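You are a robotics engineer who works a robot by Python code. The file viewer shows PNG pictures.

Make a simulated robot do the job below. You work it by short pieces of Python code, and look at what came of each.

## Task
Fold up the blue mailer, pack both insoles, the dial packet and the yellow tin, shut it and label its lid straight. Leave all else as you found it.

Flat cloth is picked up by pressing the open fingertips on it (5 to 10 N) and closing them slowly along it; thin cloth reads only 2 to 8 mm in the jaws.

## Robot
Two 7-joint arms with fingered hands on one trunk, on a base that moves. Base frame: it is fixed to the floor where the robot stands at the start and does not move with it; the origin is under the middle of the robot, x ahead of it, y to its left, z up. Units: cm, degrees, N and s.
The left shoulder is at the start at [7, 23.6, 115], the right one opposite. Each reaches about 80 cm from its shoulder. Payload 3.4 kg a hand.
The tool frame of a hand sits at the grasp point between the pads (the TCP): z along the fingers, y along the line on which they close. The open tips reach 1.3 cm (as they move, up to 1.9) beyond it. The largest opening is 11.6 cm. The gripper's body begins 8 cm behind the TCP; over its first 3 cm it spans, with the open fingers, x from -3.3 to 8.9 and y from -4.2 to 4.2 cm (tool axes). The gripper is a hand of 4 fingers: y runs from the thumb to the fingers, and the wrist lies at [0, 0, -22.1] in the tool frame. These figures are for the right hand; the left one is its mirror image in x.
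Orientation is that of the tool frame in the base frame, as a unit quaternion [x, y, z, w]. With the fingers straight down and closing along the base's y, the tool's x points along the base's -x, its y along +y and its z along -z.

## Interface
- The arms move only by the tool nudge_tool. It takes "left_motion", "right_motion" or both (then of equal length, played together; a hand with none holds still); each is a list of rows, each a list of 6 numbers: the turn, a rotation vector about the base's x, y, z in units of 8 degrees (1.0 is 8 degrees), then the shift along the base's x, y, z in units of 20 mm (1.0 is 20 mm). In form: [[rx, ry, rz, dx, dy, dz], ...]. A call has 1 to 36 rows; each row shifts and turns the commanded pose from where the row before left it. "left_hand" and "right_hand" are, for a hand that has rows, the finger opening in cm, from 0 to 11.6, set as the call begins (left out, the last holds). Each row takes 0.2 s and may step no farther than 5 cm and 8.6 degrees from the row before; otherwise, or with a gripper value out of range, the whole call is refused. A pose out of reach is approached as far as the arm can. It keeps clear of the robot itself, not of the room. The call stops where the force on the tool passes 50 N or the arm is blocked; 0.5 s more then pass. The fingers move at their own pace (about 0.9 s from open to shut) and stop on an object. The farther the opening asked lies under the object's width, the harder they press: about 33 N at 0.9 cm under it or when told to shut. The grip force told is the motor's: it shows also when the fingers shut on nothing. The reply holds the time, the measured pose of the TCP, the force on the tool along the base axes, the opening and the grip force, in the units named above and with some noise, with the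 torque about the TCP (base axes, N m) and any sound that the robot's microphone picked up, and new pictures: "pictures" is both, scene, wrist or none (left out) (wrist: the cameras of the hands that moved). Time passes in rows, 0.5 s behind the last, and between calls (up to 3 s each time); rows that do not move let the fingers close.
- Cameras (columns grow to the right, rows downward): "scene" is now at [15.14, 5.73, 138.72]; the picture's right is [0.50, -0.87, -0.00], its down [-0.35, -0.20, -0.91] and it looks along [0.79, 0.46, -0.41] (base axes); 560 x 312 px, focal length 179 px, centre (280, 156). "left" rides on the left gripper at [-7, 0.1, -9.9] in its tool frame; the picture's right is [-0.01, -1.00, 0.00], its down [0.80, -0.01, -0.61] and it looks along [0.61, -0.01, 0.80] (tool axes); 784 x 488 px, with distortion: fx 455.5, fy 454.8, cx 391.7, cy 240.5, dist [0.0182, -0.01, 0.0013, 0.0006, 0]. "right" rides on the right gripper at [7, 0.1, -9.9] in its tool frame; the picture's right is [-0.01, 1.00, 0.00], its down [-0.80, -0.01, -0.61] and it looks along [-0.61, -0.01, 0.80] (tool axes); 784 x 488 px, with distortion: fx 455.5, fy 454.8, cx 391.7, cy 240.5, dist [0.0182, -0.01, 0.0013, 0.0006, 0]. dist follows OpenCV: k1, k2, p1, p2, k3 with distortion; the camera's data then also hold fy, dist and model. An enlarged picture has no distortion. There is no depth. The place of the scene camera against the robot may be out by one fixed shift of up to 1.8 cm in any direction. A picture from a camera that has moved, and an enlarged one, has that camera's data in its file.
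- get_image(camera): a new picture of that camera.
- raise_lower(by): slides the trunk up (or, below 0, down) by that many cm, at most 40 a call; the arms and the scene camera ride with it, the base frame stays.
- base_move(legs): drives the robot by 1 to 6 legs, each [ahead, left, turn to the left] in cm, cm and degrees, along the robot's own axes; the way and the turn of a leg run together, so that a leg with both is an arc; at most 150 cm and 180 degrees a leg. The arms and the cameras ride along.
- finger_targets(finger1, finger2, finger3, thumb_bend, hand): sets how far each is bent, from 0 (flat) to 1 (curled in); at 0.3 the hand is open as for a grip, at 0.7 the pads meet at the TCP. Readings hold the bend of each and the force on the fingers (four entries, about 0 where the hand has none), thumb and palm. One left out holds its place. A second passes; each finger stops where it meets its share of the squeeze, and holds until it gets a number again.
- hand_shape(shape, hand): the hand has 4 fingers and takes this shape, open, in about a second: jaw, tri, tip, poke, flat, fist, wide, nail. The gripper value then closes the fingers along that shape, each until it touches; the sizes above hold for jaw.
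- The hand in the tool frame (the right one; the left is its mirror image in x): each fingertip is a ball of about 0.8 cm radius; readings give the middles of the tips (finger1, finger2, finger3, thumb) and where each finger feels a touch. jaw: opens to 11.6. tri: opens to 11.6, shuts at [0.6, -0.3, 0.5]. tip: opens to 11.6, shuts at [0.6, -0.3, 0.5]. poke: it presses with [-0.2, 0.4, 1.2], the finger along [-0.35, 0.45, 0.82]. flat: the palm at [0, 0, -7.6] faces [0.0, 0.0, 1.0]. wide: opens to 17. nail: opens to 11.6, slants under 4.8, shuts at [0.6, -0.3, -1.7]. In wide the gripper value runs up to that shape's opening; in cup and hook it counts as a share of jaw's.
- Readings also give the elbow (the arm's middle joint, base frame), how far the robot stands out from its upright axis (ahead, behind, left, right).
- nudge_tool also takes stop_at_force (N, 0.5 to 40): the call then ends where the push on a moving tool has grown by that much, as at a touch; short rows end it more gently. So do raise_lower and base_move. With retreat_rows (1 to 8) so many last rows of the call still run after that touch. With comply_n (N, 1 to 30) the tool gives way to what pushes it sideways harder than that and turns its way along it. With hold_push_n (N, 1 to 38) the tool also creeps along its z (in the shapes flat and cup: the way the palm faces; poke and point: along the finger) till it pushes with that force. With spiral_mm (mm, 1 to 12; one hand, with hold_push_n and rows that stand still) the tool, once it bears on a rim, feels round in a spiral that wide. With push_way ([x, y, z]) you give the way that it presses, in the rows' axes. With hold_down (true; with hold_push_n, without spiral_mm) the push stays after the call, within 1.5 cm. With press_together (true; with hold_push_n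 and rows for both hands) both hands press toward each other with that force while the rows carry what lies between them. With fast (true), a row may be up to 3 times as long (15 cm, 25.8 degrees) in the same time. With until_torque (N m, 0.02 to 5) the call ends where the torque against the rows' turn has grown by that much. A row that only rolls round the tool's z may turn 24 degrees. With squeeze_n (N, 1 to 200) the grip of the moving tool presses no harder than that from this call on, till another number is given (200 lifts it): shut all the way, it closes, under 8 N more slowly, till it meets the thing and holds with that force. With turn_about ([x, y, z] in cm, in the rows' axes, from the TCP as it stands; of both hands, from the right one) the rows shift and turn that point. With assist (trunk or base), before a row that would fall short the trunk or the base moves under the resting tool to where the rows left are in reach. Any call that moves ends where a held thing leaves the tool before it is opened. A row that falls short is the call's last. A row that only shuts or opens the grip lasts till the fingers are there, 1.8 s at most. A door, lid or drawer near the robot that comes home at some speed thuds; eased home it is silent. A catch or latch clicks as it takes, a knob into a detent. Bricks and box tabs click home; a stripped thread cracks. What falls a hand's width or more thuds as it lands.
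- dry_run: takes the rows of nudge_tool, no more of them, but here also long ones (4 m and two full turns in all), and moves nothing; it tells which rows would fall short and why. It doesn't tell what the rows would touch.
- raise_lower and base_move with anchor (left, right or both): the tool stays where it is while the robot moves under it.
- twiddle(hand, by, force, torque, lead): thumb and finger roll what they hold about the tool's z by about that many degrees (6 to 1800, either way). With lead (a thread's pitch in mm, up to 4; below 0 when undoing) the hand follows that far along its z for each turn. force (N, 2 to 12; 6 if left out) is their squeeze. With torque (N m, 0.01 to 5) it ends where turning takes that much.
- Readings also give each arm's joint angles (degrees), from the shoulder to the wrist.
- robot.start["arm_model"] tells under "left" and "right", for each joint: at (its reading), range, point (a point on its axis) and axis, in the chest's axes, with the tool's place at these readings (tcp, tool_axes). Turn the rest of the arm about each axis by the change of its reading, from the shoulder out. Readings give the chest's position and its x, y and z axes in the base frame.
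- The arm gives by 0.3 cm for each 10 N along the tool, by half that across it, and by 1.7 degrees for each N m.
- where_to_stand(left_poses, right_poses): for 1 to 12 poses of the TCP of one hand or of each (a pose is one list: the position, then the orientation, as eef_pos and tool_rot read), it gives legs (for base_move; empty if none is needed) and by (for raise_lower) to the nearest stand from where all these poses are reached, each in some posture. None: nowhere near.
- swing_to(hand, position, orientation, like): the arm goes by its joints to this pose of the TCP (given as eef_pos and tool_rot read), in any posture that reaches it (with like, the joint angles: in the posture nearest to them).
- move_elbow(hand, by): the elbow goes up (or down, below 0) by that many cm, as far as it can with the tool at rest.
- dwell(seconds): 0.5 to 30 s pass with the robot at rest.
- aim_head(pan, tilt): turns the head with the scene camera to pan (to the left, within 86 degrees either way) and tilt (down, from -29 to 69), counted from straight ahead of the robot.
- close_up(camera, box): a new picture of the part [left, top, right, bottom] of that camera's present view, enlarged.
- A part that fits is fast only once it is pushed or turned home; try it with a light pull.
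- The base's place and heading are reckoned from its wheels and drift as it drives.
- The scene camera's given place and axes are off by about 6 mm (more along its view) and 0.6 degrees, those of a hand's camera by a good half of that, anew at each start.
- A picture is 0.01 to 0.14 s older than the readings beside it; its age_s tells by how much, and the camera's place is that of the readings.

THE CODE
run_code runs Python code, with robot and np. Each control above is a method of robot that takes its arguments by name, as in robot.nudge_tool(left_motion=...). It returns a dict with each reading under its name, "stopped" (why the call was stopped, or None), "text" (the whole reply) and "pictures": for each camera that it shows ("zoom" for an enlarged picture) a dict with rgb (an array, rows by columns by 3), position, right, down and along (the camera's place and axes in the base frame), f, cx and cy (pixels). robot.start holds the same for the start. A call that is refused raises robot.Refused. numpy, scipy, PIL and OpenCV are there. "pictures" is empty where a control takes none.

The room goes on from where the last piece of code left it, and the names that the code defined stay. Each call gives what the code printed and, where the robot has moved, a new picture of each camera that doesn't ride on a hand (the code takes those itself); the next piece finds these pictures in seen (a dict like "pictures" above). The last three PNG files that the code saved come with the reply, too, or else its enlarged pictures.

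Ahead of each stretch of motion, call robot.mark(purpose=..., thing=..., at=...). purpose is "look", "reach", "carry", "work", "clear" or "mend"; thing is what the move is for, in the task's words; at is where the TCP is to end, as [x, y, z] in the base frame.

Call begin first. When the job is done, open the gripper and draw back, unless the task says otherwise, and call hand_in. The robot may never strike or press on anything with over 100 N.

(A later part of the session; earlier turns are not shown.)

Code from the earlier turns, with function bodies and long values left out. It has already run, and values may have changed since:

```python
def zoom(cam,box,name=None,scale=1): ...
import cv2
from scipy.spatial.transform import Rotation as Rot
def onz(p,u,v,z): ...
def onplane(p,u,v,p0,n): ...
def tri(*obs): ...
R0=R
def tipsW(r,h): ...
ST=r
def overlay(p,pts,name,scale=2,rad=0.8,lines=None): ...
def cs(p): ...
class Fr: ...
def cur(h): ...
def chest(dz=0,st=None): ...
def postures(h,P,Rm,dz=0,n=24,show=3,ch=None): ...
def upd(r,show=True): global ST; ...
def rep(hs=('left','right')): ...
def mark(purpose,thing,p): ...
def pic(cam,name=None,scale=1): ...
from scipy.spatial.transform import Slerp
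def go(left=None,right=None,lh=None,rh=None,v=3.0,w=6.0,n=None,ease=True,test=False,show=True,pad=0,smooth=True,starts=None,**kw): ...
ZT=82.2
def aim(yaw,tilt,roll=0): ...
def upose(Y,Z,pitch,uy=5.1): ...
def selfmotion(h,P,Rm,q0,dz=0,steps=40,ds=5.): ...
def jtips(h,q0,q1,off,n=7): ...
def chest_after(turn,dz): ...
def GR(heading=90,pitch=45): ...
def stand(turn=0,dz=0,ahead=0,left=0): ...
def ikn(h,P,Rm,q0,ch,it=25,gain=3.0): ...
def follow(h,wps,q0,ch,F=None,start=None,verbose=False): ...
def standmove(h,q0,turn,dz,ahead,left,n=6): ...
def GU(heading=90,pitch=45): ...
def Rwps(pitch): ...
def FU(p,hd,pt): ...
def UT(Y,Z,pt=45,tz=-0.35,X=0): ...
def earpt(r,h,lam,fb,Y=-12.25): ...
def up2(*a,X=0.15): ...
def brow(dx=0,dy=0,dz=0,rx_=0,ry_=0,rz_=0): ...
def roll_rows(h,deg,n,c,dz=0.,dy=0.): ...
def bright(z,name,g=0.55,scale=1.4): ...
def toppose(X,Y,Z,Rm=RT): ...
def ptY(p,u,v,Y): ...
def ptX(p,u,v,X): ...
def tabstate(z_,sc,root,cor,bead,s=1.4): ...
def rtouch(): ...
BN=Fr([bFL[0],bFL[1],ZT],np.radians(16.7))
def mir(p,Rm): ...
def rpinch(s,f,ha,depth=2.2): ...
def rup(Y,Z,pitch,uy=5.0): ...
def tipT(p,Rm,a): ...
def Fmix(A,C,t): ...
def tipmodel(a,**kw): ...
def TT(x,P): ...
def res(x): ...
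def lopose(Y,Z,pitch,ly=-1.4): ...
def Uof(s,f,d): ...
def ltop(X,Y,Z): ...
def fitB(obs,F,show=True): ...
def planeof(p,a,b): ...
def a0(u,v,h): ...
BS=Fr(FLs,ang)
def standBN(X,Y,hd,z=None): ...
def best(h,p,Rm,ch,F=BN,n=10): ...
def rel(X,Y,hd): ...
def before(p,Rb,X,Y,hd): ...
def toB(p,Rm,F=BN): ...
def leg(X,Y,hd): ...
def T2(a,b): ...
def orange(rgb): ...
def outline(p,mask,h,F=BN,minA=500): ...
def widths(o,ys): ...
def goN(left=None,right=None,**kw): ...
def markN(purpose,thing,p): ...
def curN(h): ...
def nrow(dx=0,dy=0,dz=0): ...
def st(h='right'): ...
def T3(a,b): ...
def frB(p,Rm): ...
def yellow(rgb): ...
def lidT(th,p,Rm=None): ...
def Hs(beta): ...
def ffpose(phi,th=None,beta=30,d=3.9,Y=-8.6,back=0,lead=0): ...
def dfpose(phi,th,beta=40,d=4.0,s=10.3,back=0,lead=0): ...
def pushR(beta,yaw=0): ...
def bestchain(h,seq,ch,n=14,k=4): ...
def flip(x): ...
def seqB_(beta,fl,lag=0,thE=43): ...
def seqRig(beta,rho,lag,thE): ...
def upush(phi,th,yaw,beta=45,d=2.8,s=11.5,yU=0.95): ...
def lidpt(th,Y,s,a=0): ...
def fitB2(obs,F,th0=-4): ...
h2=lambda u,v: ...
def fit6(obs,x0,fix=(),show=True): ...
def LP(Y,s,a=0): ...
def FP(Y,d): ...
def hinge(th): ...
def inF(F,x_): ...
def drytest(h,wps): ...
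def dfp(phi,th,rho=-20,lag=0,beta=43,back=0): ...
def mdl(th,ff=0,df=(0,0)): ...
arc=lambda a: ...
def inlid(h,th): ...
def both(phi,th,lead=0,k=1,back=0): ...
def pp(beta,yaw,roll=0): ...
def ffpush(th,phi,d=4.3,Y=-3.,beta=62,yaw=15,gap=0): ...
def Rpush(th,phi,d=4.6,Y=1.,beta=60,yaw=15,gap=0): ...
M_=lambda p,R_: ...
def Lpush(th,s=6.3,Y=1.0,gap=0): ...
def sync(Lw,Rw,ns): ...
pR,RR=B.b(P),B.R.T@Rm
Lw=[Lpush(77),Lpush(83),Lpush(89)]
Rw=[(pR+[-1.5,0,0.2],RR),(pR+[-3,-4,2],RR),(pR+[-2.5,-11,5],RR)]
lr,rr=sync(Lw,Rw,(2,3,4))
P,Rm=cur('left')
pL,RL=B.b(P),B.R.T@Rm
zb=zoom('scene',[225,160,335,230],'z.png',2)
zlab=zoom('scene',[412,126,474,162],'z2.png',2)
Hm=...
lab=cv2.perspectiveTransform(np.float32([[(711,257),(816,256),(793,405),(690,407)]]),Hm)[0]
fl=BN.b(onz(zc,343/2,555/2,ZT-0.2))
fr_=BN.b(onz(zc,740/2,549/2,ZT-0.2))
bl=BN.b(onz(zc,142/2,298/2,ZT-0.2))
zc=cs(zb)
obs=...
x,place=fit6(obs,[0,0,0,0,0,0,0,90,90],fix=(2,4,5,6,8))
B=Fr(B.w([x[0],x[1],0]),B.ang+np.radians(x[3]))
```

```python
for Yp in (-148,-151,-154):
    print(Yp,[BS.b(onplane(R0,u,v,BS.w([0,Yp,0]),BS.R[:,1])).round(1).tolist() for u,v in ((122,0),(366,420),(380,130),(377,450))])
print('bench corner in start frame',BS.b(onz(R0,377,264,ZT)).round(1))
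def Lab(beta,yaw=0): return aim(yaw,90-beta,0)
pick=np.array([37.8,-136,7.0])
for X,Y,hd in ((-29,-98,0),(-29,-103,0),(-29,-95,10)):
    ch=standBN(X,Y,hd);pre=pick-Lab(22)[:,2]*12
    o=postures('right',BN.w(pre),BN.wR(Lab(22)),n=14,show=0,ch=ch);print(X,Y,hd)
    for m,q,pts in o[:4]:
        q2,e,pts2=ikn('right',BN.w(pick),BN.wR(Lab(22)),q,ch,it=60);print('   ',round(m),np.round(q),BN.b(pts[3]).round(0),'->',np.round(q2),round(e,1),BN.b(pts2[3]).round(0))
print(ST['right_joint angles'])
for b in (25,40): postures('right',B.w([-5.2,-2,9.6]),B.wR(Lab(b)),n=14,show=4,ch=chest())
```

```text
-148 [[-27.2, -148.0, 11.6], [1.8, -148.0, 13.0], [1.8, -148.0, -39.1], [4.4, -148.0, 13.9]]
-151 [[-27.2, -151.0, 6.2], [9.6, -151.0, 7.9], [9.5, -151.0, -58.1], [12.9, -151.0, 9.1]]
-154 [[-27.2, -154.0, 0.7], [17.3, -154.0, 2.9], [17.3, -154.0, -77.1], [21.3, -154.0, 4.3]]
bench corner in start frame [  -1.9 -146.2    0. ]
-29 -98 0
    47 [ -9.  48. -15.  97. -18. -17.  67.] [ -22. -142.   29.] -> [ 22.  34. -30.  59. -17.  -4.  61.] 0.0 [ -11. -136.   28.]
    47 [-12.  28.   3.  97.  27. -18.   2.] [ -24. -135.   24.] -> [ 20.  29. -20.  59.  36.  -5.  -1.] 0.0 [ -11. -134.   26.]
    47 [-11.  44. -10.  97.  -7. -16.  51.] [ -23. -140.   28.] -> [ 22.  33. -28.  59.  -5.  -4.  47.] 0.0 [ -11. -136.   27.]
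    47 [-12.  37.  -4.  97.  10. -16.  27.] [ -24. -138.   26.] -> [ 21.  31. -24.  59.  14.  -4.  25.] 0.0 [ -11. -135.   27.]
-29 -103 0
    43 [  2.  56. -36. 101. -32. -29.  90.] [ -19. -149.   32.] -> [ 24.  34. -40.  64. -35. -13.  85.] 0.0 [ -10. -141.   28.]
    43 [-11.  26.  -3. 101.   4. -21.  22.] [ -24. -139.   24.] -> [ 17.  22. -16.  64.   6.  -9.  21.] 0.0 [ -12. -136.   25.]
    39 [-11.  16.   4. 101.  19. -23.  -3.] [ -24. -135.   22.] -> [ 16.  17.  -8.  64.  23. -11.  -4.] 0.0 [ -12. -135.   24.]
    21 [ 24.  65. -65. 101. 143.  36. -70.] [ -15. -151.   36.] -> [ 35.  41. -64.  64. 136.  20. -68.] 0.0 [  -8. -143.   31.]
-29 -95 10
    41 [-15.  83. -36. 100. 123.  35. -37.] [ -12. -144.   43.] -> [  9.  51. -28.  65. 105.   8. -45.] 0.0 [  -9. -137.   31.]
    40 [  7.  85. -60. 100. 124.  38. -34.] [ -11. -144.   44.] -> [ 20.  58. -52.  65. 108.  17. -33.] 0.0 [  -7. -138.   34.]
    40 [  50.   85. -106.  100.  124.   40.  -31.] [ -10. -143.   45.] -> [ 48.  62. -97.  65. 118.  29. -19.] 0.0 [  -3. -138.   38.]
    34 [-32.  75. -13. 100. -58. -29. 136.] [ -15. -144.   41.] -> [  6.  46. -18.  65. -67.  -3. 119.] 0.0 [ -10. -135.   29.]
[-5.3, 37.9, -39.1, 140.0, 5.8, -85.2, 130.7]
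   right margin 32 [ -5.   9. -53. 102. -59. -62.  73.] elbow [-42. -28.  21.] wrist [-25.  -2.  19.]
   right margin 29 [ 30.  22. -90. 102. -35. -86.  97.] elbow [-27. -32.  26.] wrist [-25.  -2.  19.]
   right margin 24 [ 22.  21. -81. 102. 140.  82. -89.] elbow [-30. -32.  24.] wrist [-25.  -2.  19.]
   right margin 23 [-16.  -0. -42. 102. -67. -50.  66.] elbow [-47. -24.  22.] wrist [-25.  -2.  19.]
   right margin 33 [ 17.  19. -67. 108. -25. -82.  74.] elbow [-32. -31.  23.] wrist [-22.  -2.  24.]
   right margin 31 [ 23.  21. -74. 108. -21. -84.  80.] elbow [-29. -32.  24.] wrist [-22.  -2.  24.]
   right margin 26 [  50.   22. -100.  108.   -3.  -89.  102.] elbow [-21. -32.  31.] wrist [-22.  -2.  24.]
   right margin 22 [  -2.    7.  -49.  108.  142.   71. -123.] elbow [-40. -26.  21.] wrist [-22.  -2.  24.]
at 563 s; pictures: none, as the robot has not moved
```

```python
for X,Y,hd in ((-28.5,-92,8),(-28.5,-90,14),(-28,-95,4)):
    pre0=np.array([21,-112,15.]);R0_=Lab(26,-4)
    pb,Rb_=before(pre0,R0_,X,Y,hd);print(X,Y,hd,pb.round(1))
    q,e,m=follow('right',[(pb,Rb_)],ST['right_joint angles'],chest(),BN,verbose=True)
    q,e,m=follow('right',[(np.array([30,-133,11.]),Lab(22,-2)),(pick-Lab(22)[:,2]*4,Lab(22)),(pick,Lab(22)),(pick+[-2,0,4],Lab(15)),(np.array([18,-115,16.]),Lab(15))],q,standBN(X,Y,hd),BN,start=(BN.w(pre0),BN.wR(R0_)),verbose=True)
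```

```text
-28.5 -92 8 [ 13.5 -78.7  15. ]
     [ 13.5 -78.7  15. ] [  6.  61. -54. 127. -29. -68.  94.] err 0.0 m 17 elbow [-23. -98.  33.]
     [  30. -133.   11.] [  2.  75. -45.  93. -50. -30. 132.] err 0.0 m 40 elbow [ -12. -140.   39.]
     [  34.1 -136.     8.5] [  6.  62. -37.  74. -75. -14. 146.] err 0.0 m 26 elbow [ -11. -137.   35.]
     [  37.8 -136.     7. ] [ 19.  55. -44.  60. -96. -11. 166.] err 0.0 m 6 elbow [  -8. -135.   33.]
     [  35.8 -136.    11. ] [  8.  61. -37.  72. -88. -19. 158.] err 0.0 m 14 elbow [ -11. -137.   34.]
     [  18. -115.   16.] [-18.  65. -39. 128. -54. -60. 107.] err 0.0 m 16 elbow [ -17. -139.   35.]
-28.5 -90 14 [  9.9 -85.2  15. ]
     [  9.9 -85.2  15. ] [ -5.  73. -47. 131. -31. -69. 106.] err 0.0 m 13 elbow [ -25. -101.   38.]
     [  30. -133.   11.] [ -7.  85. -47.  93. -58. -37. 152.] err 0.0 m 20 elbow [  -8. -137.   44.]
     [  34.1 -136.     8.5] [ -2.  73. -41.  74. -81. -24. 167.] err 0.0 m 5 elbow [  -8. -136.   38.]
     [  37.8 -136.     7. ] [ 15.  65. -52.  60. -93. -20. 172.] err 2.0 m 0 elbow [  -5. -134.   36.]
     [  35.8 -136.    11. ] [  4.  72. -46.  72. -84. -30. 171.] err 0.0 m 1 elbow [  -7. -136.   38.]
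     [  18. -115.   16.] [-15.  81. -51. 130. -54. -72. 124.] err 0.0 m 14 elbow [  -9. -137.   42.]
-28 -95 4 [ 15.1 -72.4  15. ]
     [ 15.1 -72.4  15. ] [ 14.  51. -60. 124. -29. -71.  87.] err 0.0 m 20 elbow [-20. -95.  30.]
     [  30. -133.   11.] [ 11.  68. -49.  95. -41. -30. 116.] err 0.0 m 49 elbow [ -13. -143.   37.]
     [  34.1 -136.     8.5] [ 14.  58. -44.  77. -56. -16. 124.] err 0.0 m 48 elbow [ -12. -140.   33.]
     [  37.8 -136.     7. ] [ 18.  46. -36.  63. -69.  -6. 127.] err 0.0 m 45 elbow [  -9. -136.   30.]
     [  35.8 -136.    11. ] [  7.  48. -25.  74. -80. -10. 133.] err 0.0 m 39 elbow [ -13. -138.   30.]
     [  18. -115.   16.] [-15.  52. -40. 126. -54. -56.  93.] err 0.0 m 18 elbow [ -20. -139.   30.]
at 563 s; pictures: none, as the robot has not moved
```

```python
SX,SY,SH=-28.2,-92,2
pre0=np.array([24,-114,14.]);R0_=Lab(27,-3)
pb,Rb_=before(pre0,R0_,SX,SY,SH);print(pb)
markN('reach','label',pick)
p,R_=curN('right')
goN(right=[(p+[4,-4,2],Slerp([0,1],Rot.from_matrix([R_,Rb_]))([0.4]).as_matrix()[0]),(pb,Rb_)],v=3,w=8,rh=3.0,show=False);st()
lg=leg(SX,SY,SH);print(lg)
upd(robot.base_move(legs=[lg]),False)
print(ST['robot x, y, heading'],BN.b(ST['robot x, y, heading'][:2]+[ZT]),'elbow',BN.b(ST['right_elbow']).round(0));st()
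zlab=zoom('scene',[330,115,410,175],'z2.png',2);pr=pic('right','r.png')
```

```text
[ 18.75 -75.88  14.  ]
t 566.6 None right BN [ 18.73 -76.01  14.01] z [ 0.89 -0.09 -0.46] F [0.2 0.2 0.5] gap 2.87 grip 0.0 ff [0.1, 0.0, 0.0, 0.1, 0.1, 0.1] q [ 15.  56. -56. 118. -22. -58.  86.]
   tips [[20.4, -74.24, 15.81], [20.0, -78.05, 15.84], [17.91, -77.85, 11.74], [18.29, -74.21, 11.81]] []
[3.6702729799210685, -40.85766312232914, 3.0]
[19.68, 8.92, 18.3] [-28.84 -94.15   0.  ] elbow [ -14. -138.   32.]
t 569.1 None right BN [  23.41 -116.51   13.89] z [ 0.89 -0.05 -0.46] F [ 1.4  0.3 -0.4] gap 2.87 grip 0.0 ff [0.0, 0.0, 0.1, 0.0, 0.0, 0.0] q [ 15.  55. -56. 118. -22. -59.  86.]
   tips [[24.99, -114.68, 15.7], [24.77, -118.5, 15.71], [22.68, -118.38, 11.61], [22.89, -114.73, 11.7]] []
at 569 s; pictures: scene, z2.png, r.png
```

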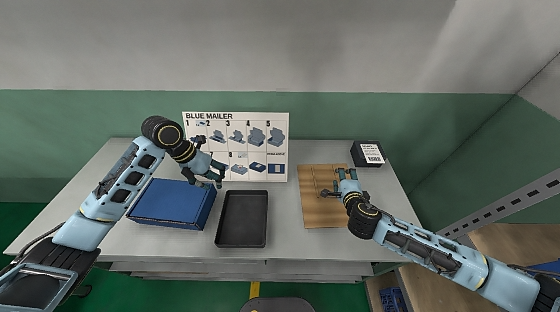

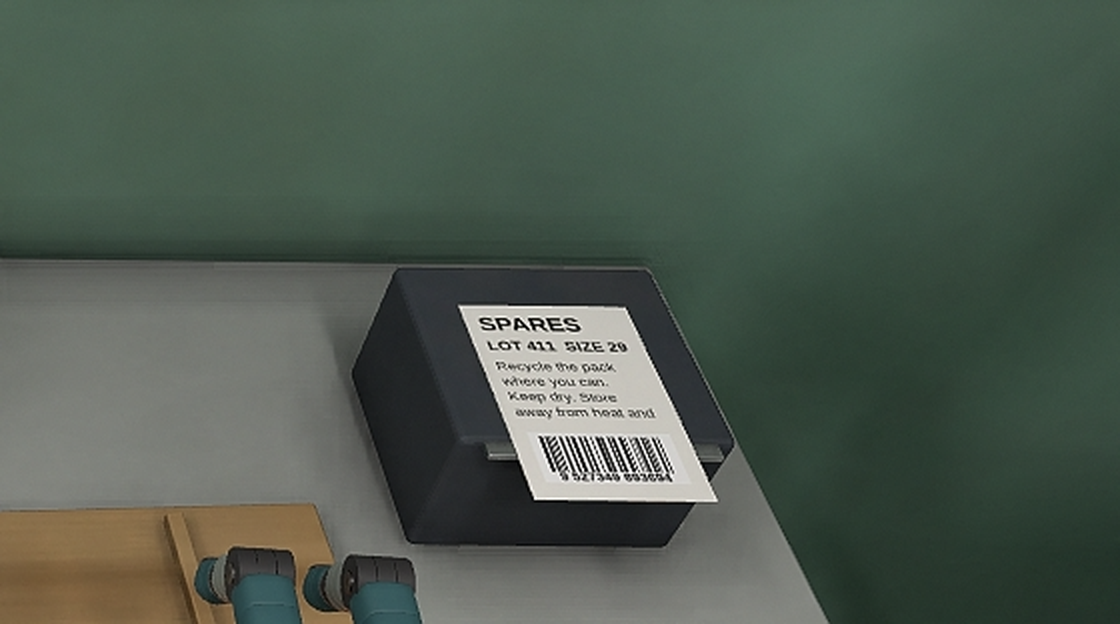

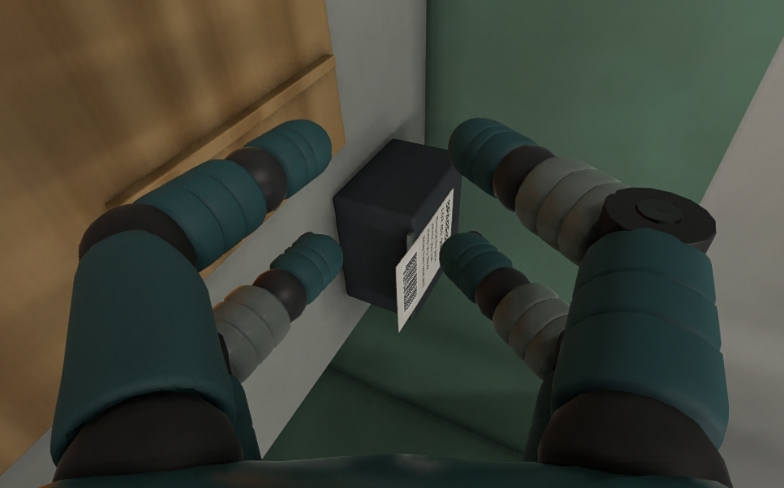

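```python
zc=cs(zlab);zr1=zoom('right',[340,170,480,345],'z1.png',1.4)
for nm,a,b in (('FL',(533,499),(396,266)),('FR',(718,502),(399,332)),('BL',(458,305),(454,189))):
    X,e=tri((zc,a[0]/2,a[1]/2),(pr,*b));print(nm,BN.b(X).round(2),e)
for h in (6.9,):
    c=np.array([BN.b(onz(zc,u/2,v/2,ZT+h)) for u,v in ((458,305),(627,307),(718,502),(533,499),(488,459),(722,462))]);print(h,c[:,:2].round(2).tolist())
pc=cs(seen['scene']);print('bench FR',BN.b(onz(pc,440,262,ZT)).round(1),'upright',BN.b(onz(pc,440,238,ZT)).round(1))
```

```text
FL [  36.75 -132.27    6.9 ] [0.09, 0.09]
FR [  36.72 -139.95    6.96] [0.08, 0.08]
BL [  48.24 -132.32    7.03] [0.18, 0.18]
6.9 [[48.51, -132.27], [48.57, -140.06], [36.86, -139.98], [36.84, -132.24], [39.04, -130.98], [39.11, -140.97]]
bench FR [   0.4 -147.7    0. ] upright [   8.1 -152.     0. ]
at 569 s; pictures: z1.png
```

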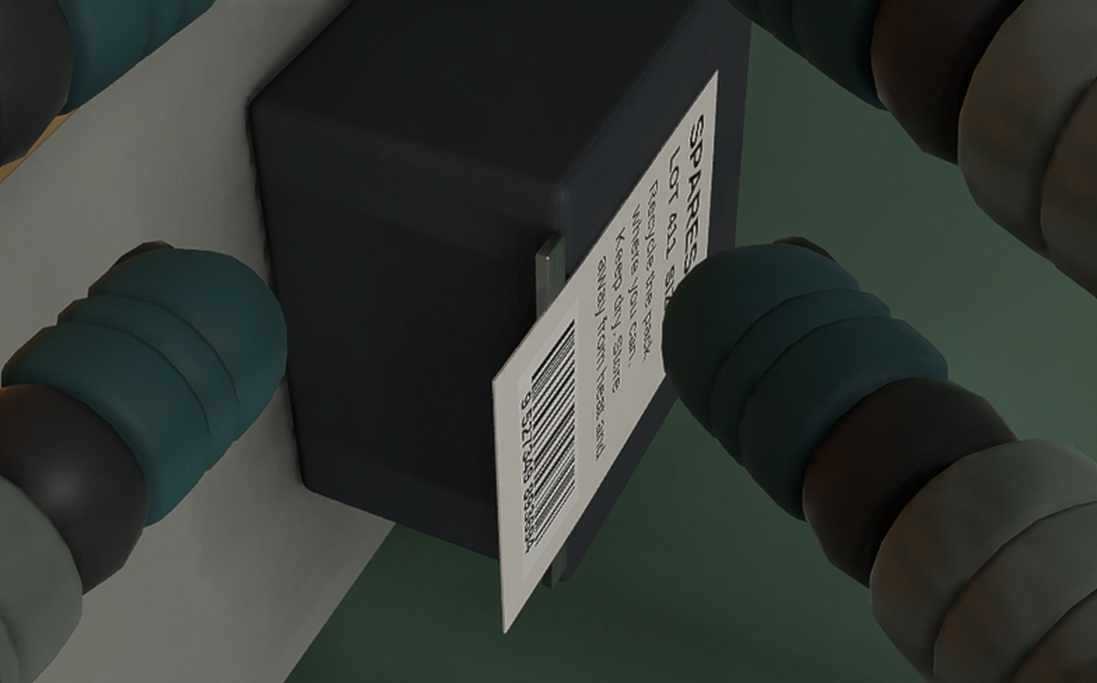

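```python
def labpose(beta,back=0,c=(37.75,-136.1,6.95)):
    Rm=Lab(beta);return np.array(c)-Rm[:,2]*(0.45+back),Rm
for b in (12,16,22):
    wp=[(np.array([29,-127.5,11.]),Lab((b+27)/2,-1.5)),labpose(b,4),labpose(b),(labpose(b)[0]+[-2,0,4],Lab(b)),(np.array([26,-120,15.]),Lab(b))]
    print(b,drytest('right',[toB(*w) for w in wp]))
    q,e,m=follow('right',wp,ST['right_joint angles'],chest(),BN,verbose=True)
```

```text
12 every row is in reach
     [  29.  -127.5   11. ] [ 12.  59. -49.  97. -41. -34. 107.] err 0.0 m 47 elbow [ -15. -140.   33.]
     [  33.4 -136.1    7.9] [ 17.  50. -46.  65. -98. -23. 161.] err 0.0 m 11 elbow [ -13. -137.   30.]
     [  37.3 -136.1    7. ] [  33.   45.  -65.   49. -101.  -26.  172.] err 0.3 m 0 elbow [  -8. -135.   31.]
     [  35.3 -136.1   11. ] [ 25.  55. -55.  69. -84. -23. 154.] err 0.0 m 18 elbow [ -11. -139.   33.]
     [  26. -120.   15.] [ 10.  57. -53. 109. -49. -47. 106.] err 0.0 m 35 elbow [ -16. -139.   32.]
16 every row is in reach
     [  29.  -127.5   11. ] [ 14.  60. -50.  98. -36. -34. 103.] err 0.0 m 46 elbow [ -15. -140.   33.]
     [  33.5 -136.1    8.2] [ 12.  49. -36.  69. -93. -14. 150.] err 0.0 m 22 elbow [ -14. -137.   30.]
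     [  37.3 -136.1    7.1] [  29.   45.  -55.   54. -101.  -18.  167.] err 0.0 m 5 elbow [  -9. -135.   31.]
     [  35.3 -136.1   11.1] [ 17.  52. -39.  72. -76. -13. 137.] err 0.0 m 35 elbow [ -13. -138.   31.]
     [  26. -120.   15.] [  9.  57. -50. 111. -41. -46.  99.] err 0.0 m 33 elbow [ -16. -140.   32.]
22 every row is in reach
     [  29.  -127.5   11. ] [ 16.  61. -51.  99. -28. -33.  97.] err 0.0 m 45 elbow [ -15. -141.   34.]
     [  33.6 -136.1    8.6] [ 14.  52. -37.  74. -50. -10. 111.] err 0.0 m 61 elbow [ -14. -138.   31.]
     [  37.3 -136.1    7.1] [ 20.  40. -30.  58. -58.  -1. 107.] err 0.0 m 56 elbow [ -11. -134.   29.]
     [  35.3 -136.1   11.1] [ 24.  57. -50.  75. -42. -13. 112.] err 0.0 m 60 elbow [ -12. -140.   34.]
     [  26. -120.   15.] [ 21.  62. -60. 114. -28. -48.  96.] err 0.0 m 30 elbow [ -14. -141.   35.]
at 569 s; pictures: scene
```

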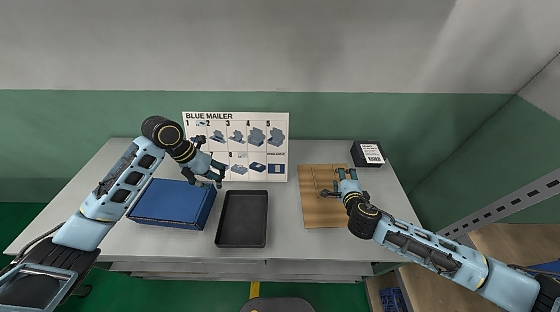

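```python
bt=18
goN(right=[(np.array([29.5,-127.5,11.]),Lab(22,-1.5)),labpose(bt,3.5)],v=2.6,show=False);st();print('elbow',BN.b(ST['right_elbow']).round(0))
zlab=zoom('scene',[335,128,400,185],'z2.png',2);pr=pic('right','r.png')
L_=[np.array([[36.75,-132.27,6.95],[36.75,-139.97,6.95],[48.35,-139.97,6.95],[48.35,-132.27,6.95],[36.75,-132.27,6.95]])]
overlay(pr,[],'ro.png',scale=2,lines=[BN.w(l) for l in L_])
```

```text
t 572.0 None right BN [  33.9  -136.08    8.18] z [ 0.95 -0.   -0.31] F [0.7 0.6 0.7] gap 2.87 grip 0.0 ff [0.0, 0.0, 0.1, 0.0, 0.1, 0.0] q [ 12.  47. -31.  69. -90.  -9. 144.]
   tips [[35.08, -134.17, 10.21], [35.05, -138.0, 10.21], [33.64, -137.98, 5.83], [33.64, -134.32, 5.92]] []
elbow [ -14. -136.   29.]
at 572 s; pictures: scene, z2.png, r.png, ro.png
```

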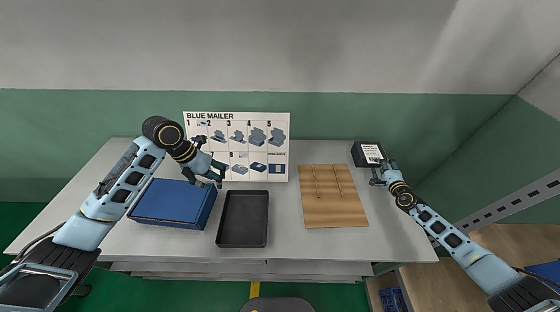

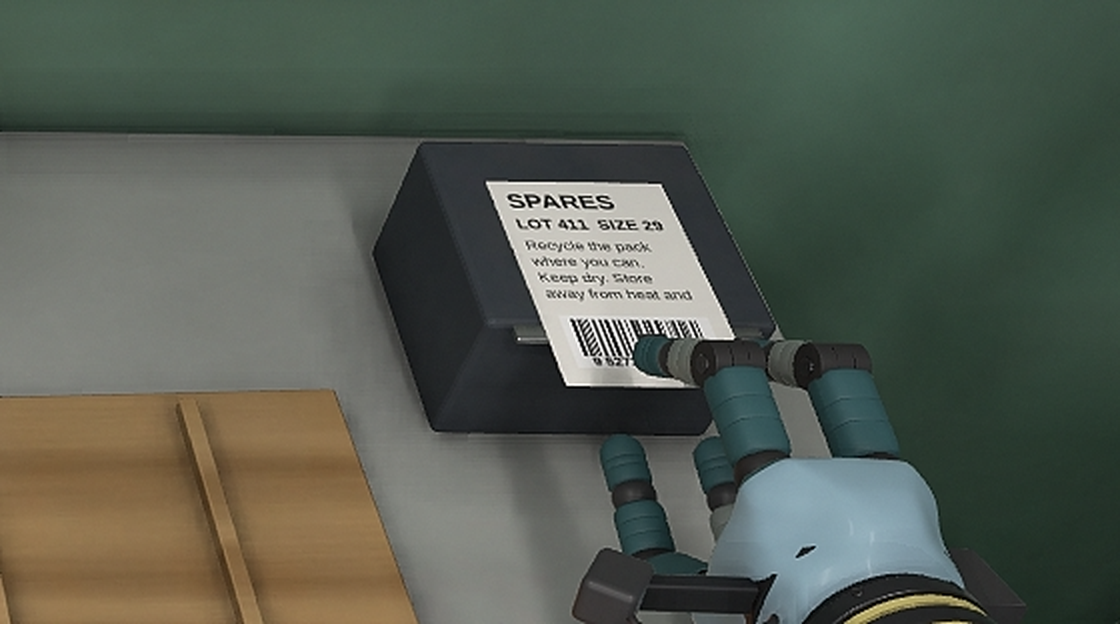

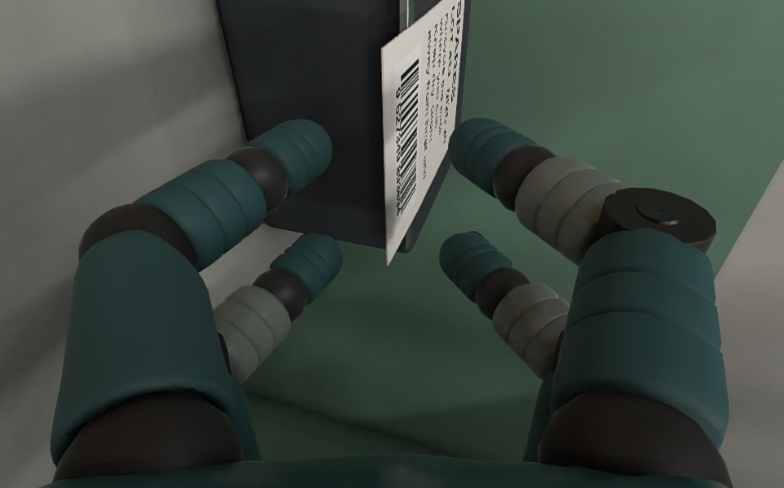

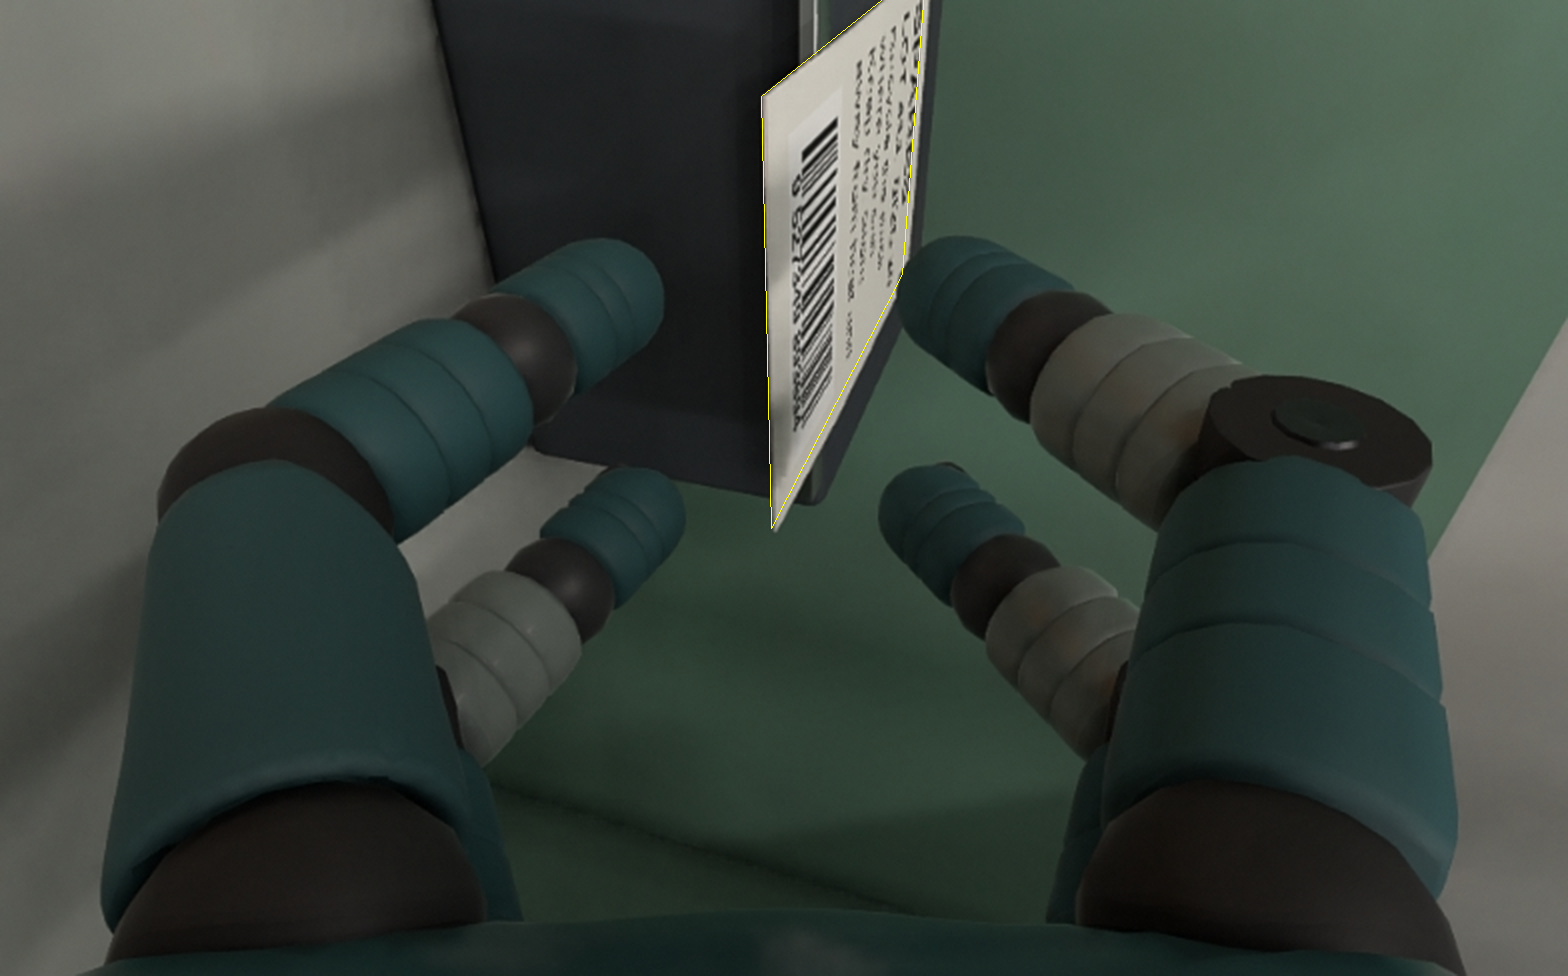

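```python
goN(right=[labpose(bt,0,(37.85,-136.1,6.97))],v=1.2,show=False);st()
upd(robot.nudge_tool(right_motion=[[0.]*6]*4,right_hand=0.0,squeeze_n=9),False);st()
zlab=zoom('scene',[345,133,395,172],'z2.png',2);pr=pic('right','r.png')
```

```text
t 573.9 None right BN [  37.43 -136.      7.26] z [ 0.95 -0.   -0.31] F [-0.3  0.1 -0.5] gap 2.87 grip 0.0 ff [0.0, 0.1, 0.0, 0.1, 0.0, 0.0] q [  26.   44.  -47.   55. -105.  -12.  166.]
   tips [[38.61, -134.09, 9.29], [38.59, -137.92, 9.29], [37.17, -137.9, 4.91], [37.17, -134.24, 5.0]] []
t 575.6 None right BN [  37.51 -135.88    7.22] z [ 0.95 -0.   -0.31] F [ 1.4 -1.3  0.5] gap 0.02 grip 8.9 ff [7.4, 7.6, 5.6, 0.0, 6.3, 0.0] q [  26.   44.  -47.   55. -105.  -12.  166.]
   tips [[38.17, -133.95, 8.0], [38.23, -137.87, 7.82], [37.65, -137.77, 6.74], [37.92, -134.05, 6.77]] ['right_touch: [[1.93, 0.23, 0.53], [-1.85, 0.37, 0.65], [-1.83, 0.03, 0.02], [1.8, 0.08, 0.63]]']
at 576 s; pictures: scene, z2.png, r.png
```

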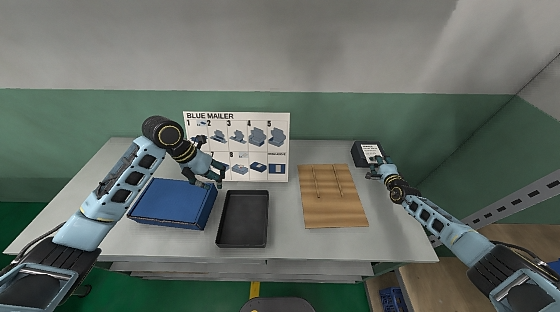

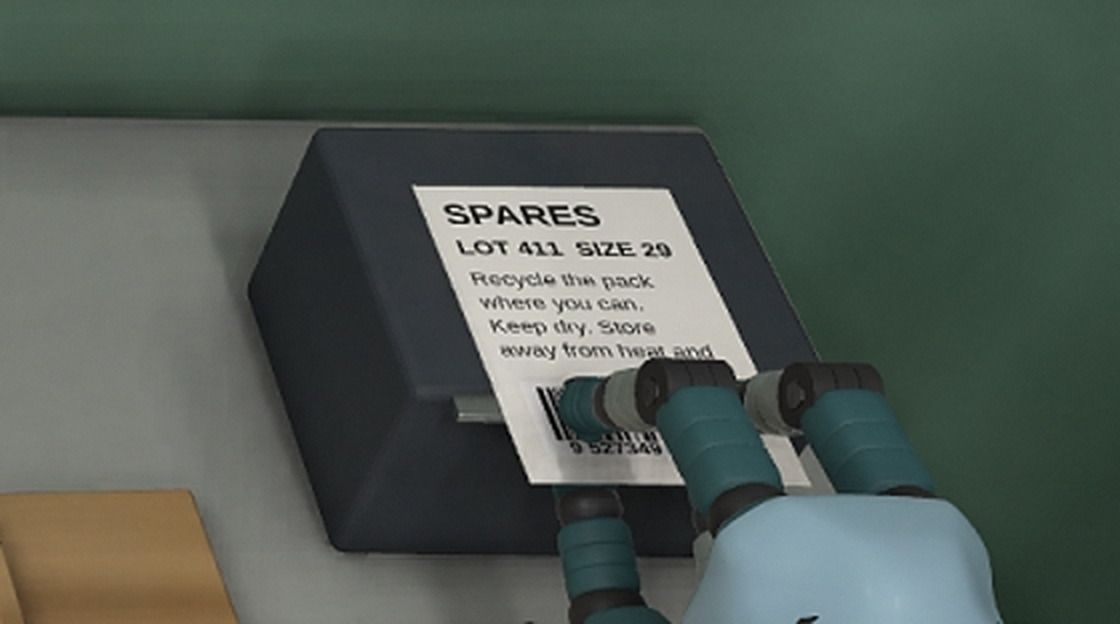

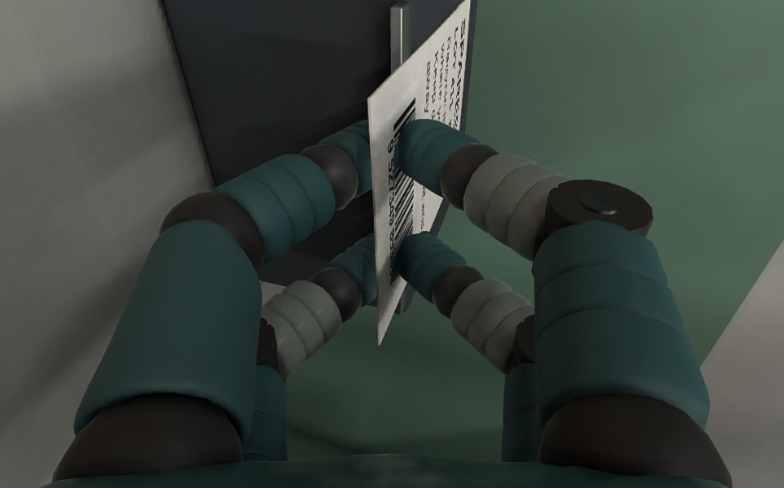

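```python
markN('carry','label',frB([-5.2,-2,9.5],np.eye(3))[0])
upd(robot.nudge_tool(right_motion=[nrow(-0.1,0,0.4),nrow(-0.3,0,0.9),nrow(-0.5,0,1.2),nrow(-0.6,0,1.3),nrow(-0.6,0,1.2)]),False);st()
zlab=zoom('scene',[345,125,405,172],'z2.png',2);pr=pic('right','r.png')
```

```text
t 577.3 None right BN [  35.41 -135.77   12.24] z [ 0.95 -0.   -0.31] F [0.1 0.1 0.3] gap 0.02 grip 8.1 ff [8.1, 6.7, 6.7, 0.0, 8.3, 0.0] q [ 16.  54. -38.  75. -56. -11. 118.]
   tips [[36.09, -133.93, 12.91], [36.01, -137.64, 12.79], [35.51, -137.66, 11.66], [35.65, -134.06, 11.67]] ['right_touch: [[1.81, 0.23, 0.37], [-1.88, 0.2, 0.29], [-1.93, 0.2, 0.31], [1.81, 0.26, 0.37]]']
at 577 s; pictures: scene, z2.png, r.png
```

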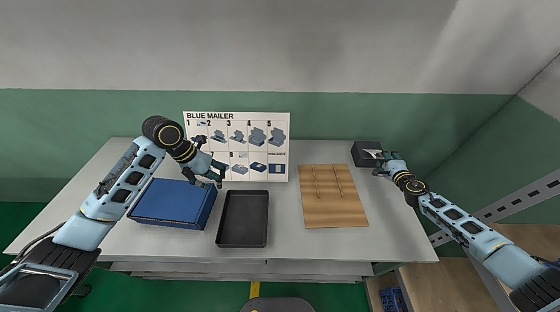

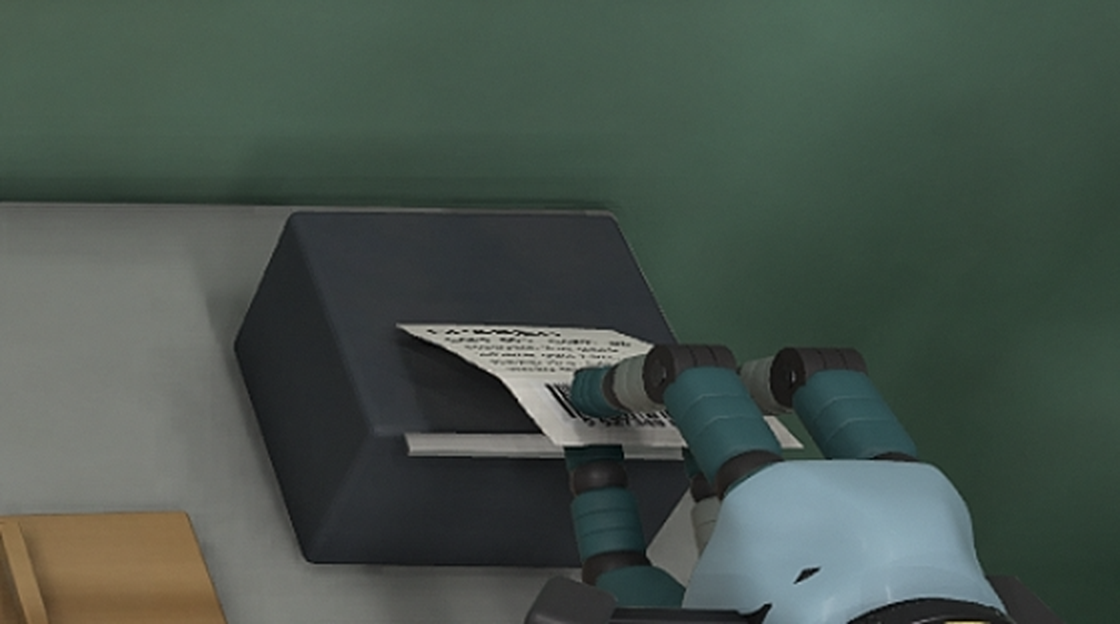

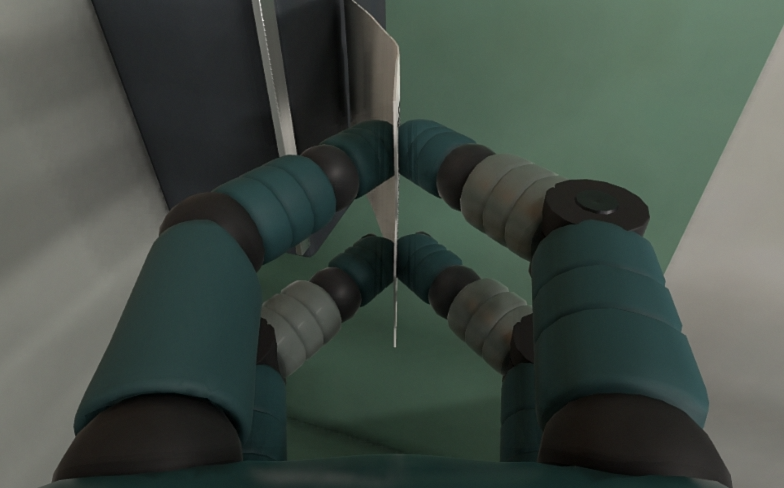

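```python
goN(right=[(np.array([34.5,-135.5,17.]),Lab(17)),(np.array([31,-130,20.]),Lab(16,-1)),(np.array([25,-116,20.]),Lab(15,-2))],v=2.4,show=False);st();print('elbow',BN.b(ST['right_elbow']).round(0))
zlab=zoom('scene',[315,130,385,190],'z2.png',2);pr=pic('right','r.png');pl=pic('left','l.png')
```

```text
t 581.3 None right BN [  25.09 -116.17   19.91] z [ 0.96 -0.03 -0.26] F [-0.7 -0.4 -0.1] gap 0.02 grip 9.7 ff [8.1, 7.2, 6.6, 0.0, 8.4, 0.0] q [ 16.  58. -55. 121. -34. -58.  92.]
   tips [[25.8, -114.36, 20.61], [25.6, -118.06, 20.49], [25.23, -118.08, 19.4], [25.43, -114.46, 19.36]] ['right_touch: [[1.83, 0.18, 0.44], [-1.95, 0.26, 0.38], [-1.89, 0.1, 0.3], [1.8, 0.2, 0.39]]']
elbow [ -14. -139.   33.]
at 581 s; pictures: scene, z2.png, r.png, l.png
```

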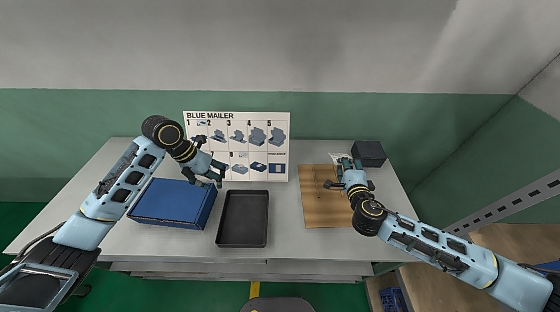

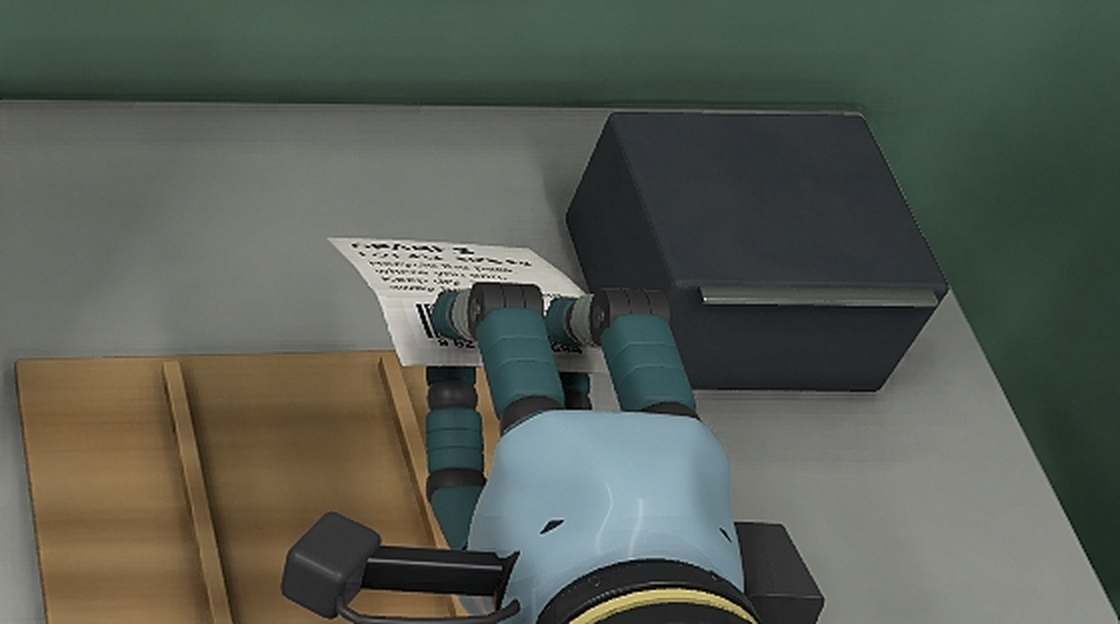

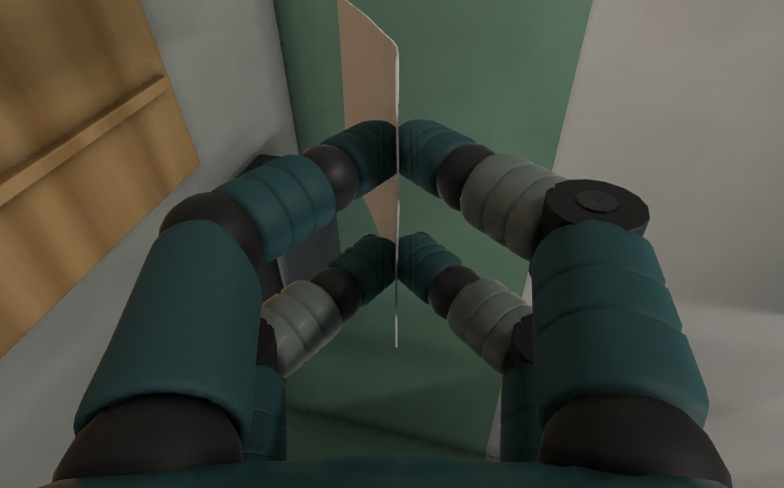

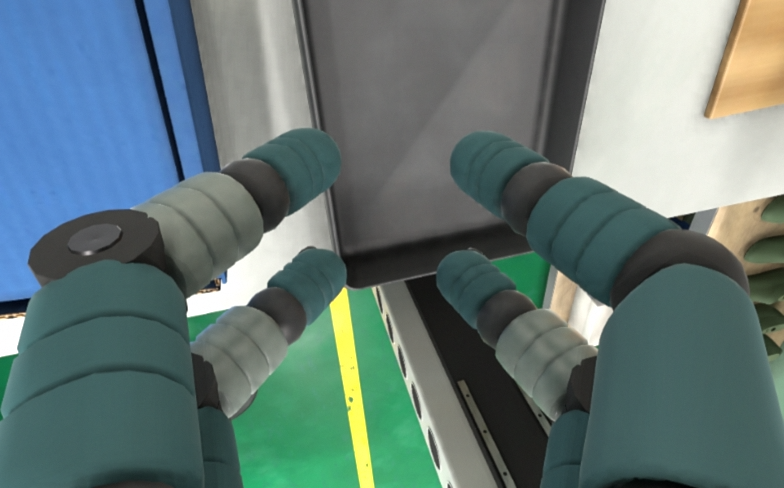

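```python
import inspect
rep(['left','right'])
```

```text
t 581.3 stopped: None | chest z 130.53
left tcp [  1.52 -19.06  18.84] z [ 0.06 -0.26 -0.96] y [-0.04  0.96 -0.26] F [-0.25  0.26  0.  ] gap 2.63 grip 0.0 ff [0.1, 0.1, 0.0, 0.0, 0.0, 0.0] q [  29.   37.  -25.  106.   60. -104.  122.]
right tcp [ 13.02 -61.49  19.91] z [ 0.96  0.05 -0.26] y [0.26 0.02 0.97] F [-0.61 -0.49 -0.1 ] gap 0.02 grip 9.7 ff [8.1, 7.2, 6.6, 0.0, 8.4, 0.0] q [ 16.  58. -55. 121. -34. -58.  92.]
   > right_touch: [[1.83, 0.18, 0.44], [-1.95, 0.26, 0.38], [-1.89, 0.1, 0.3], [1.8, 0.2, 0.39]]
   > right joints allow a turn about the tool's z of: [180.0, -300.0]
at 581 s; pictures: none, as the robot has not moved
```

```python
ps=pic('scene','s.png',2); pr=pic('right','r.png'); pl=pic('left','l.png')
print(curN('left')[0],curN('right')[0])
print(ST['robot x, y, heading'], BN.ang, B.ang, BN.b(B.w([0,0,0])))
```

```text
[ 17.43 -72.89  18.84] [  25.09 -116.17   19.91]
[19.66, 8.95, 18.3] 0.291469985083053 0.2020693469424493 [ 17.62 -53.77   0.  ]
at 581 s; pictures: s.png, r.png, l.png
```

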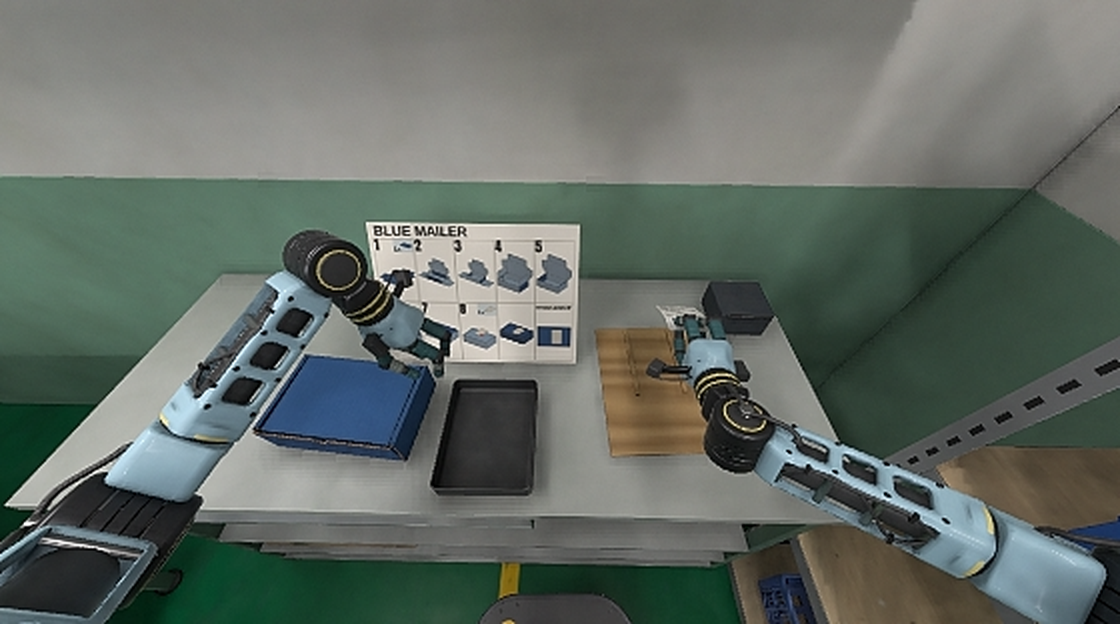

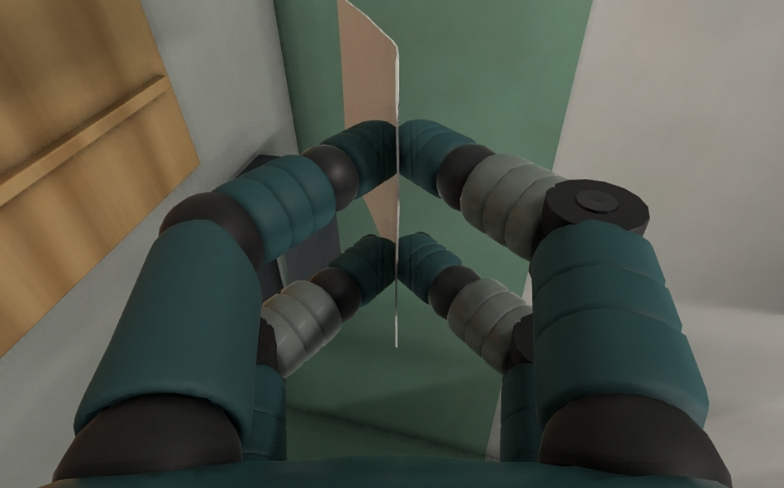

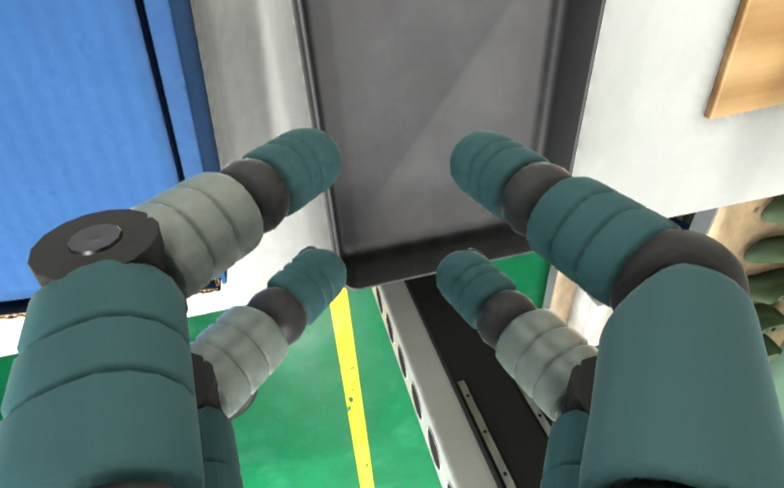

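```python
z1=zoom('scene',[232,146,296,182],'z1.png',2)
z2=zoom('scene',[316,142,376,176],'z2.png',2)
z3=zoom('scene',[120,168,226,236],'z3.png',2)
```

```text
at 581 s; pictures: z1.png, z2.png, z3.png
```

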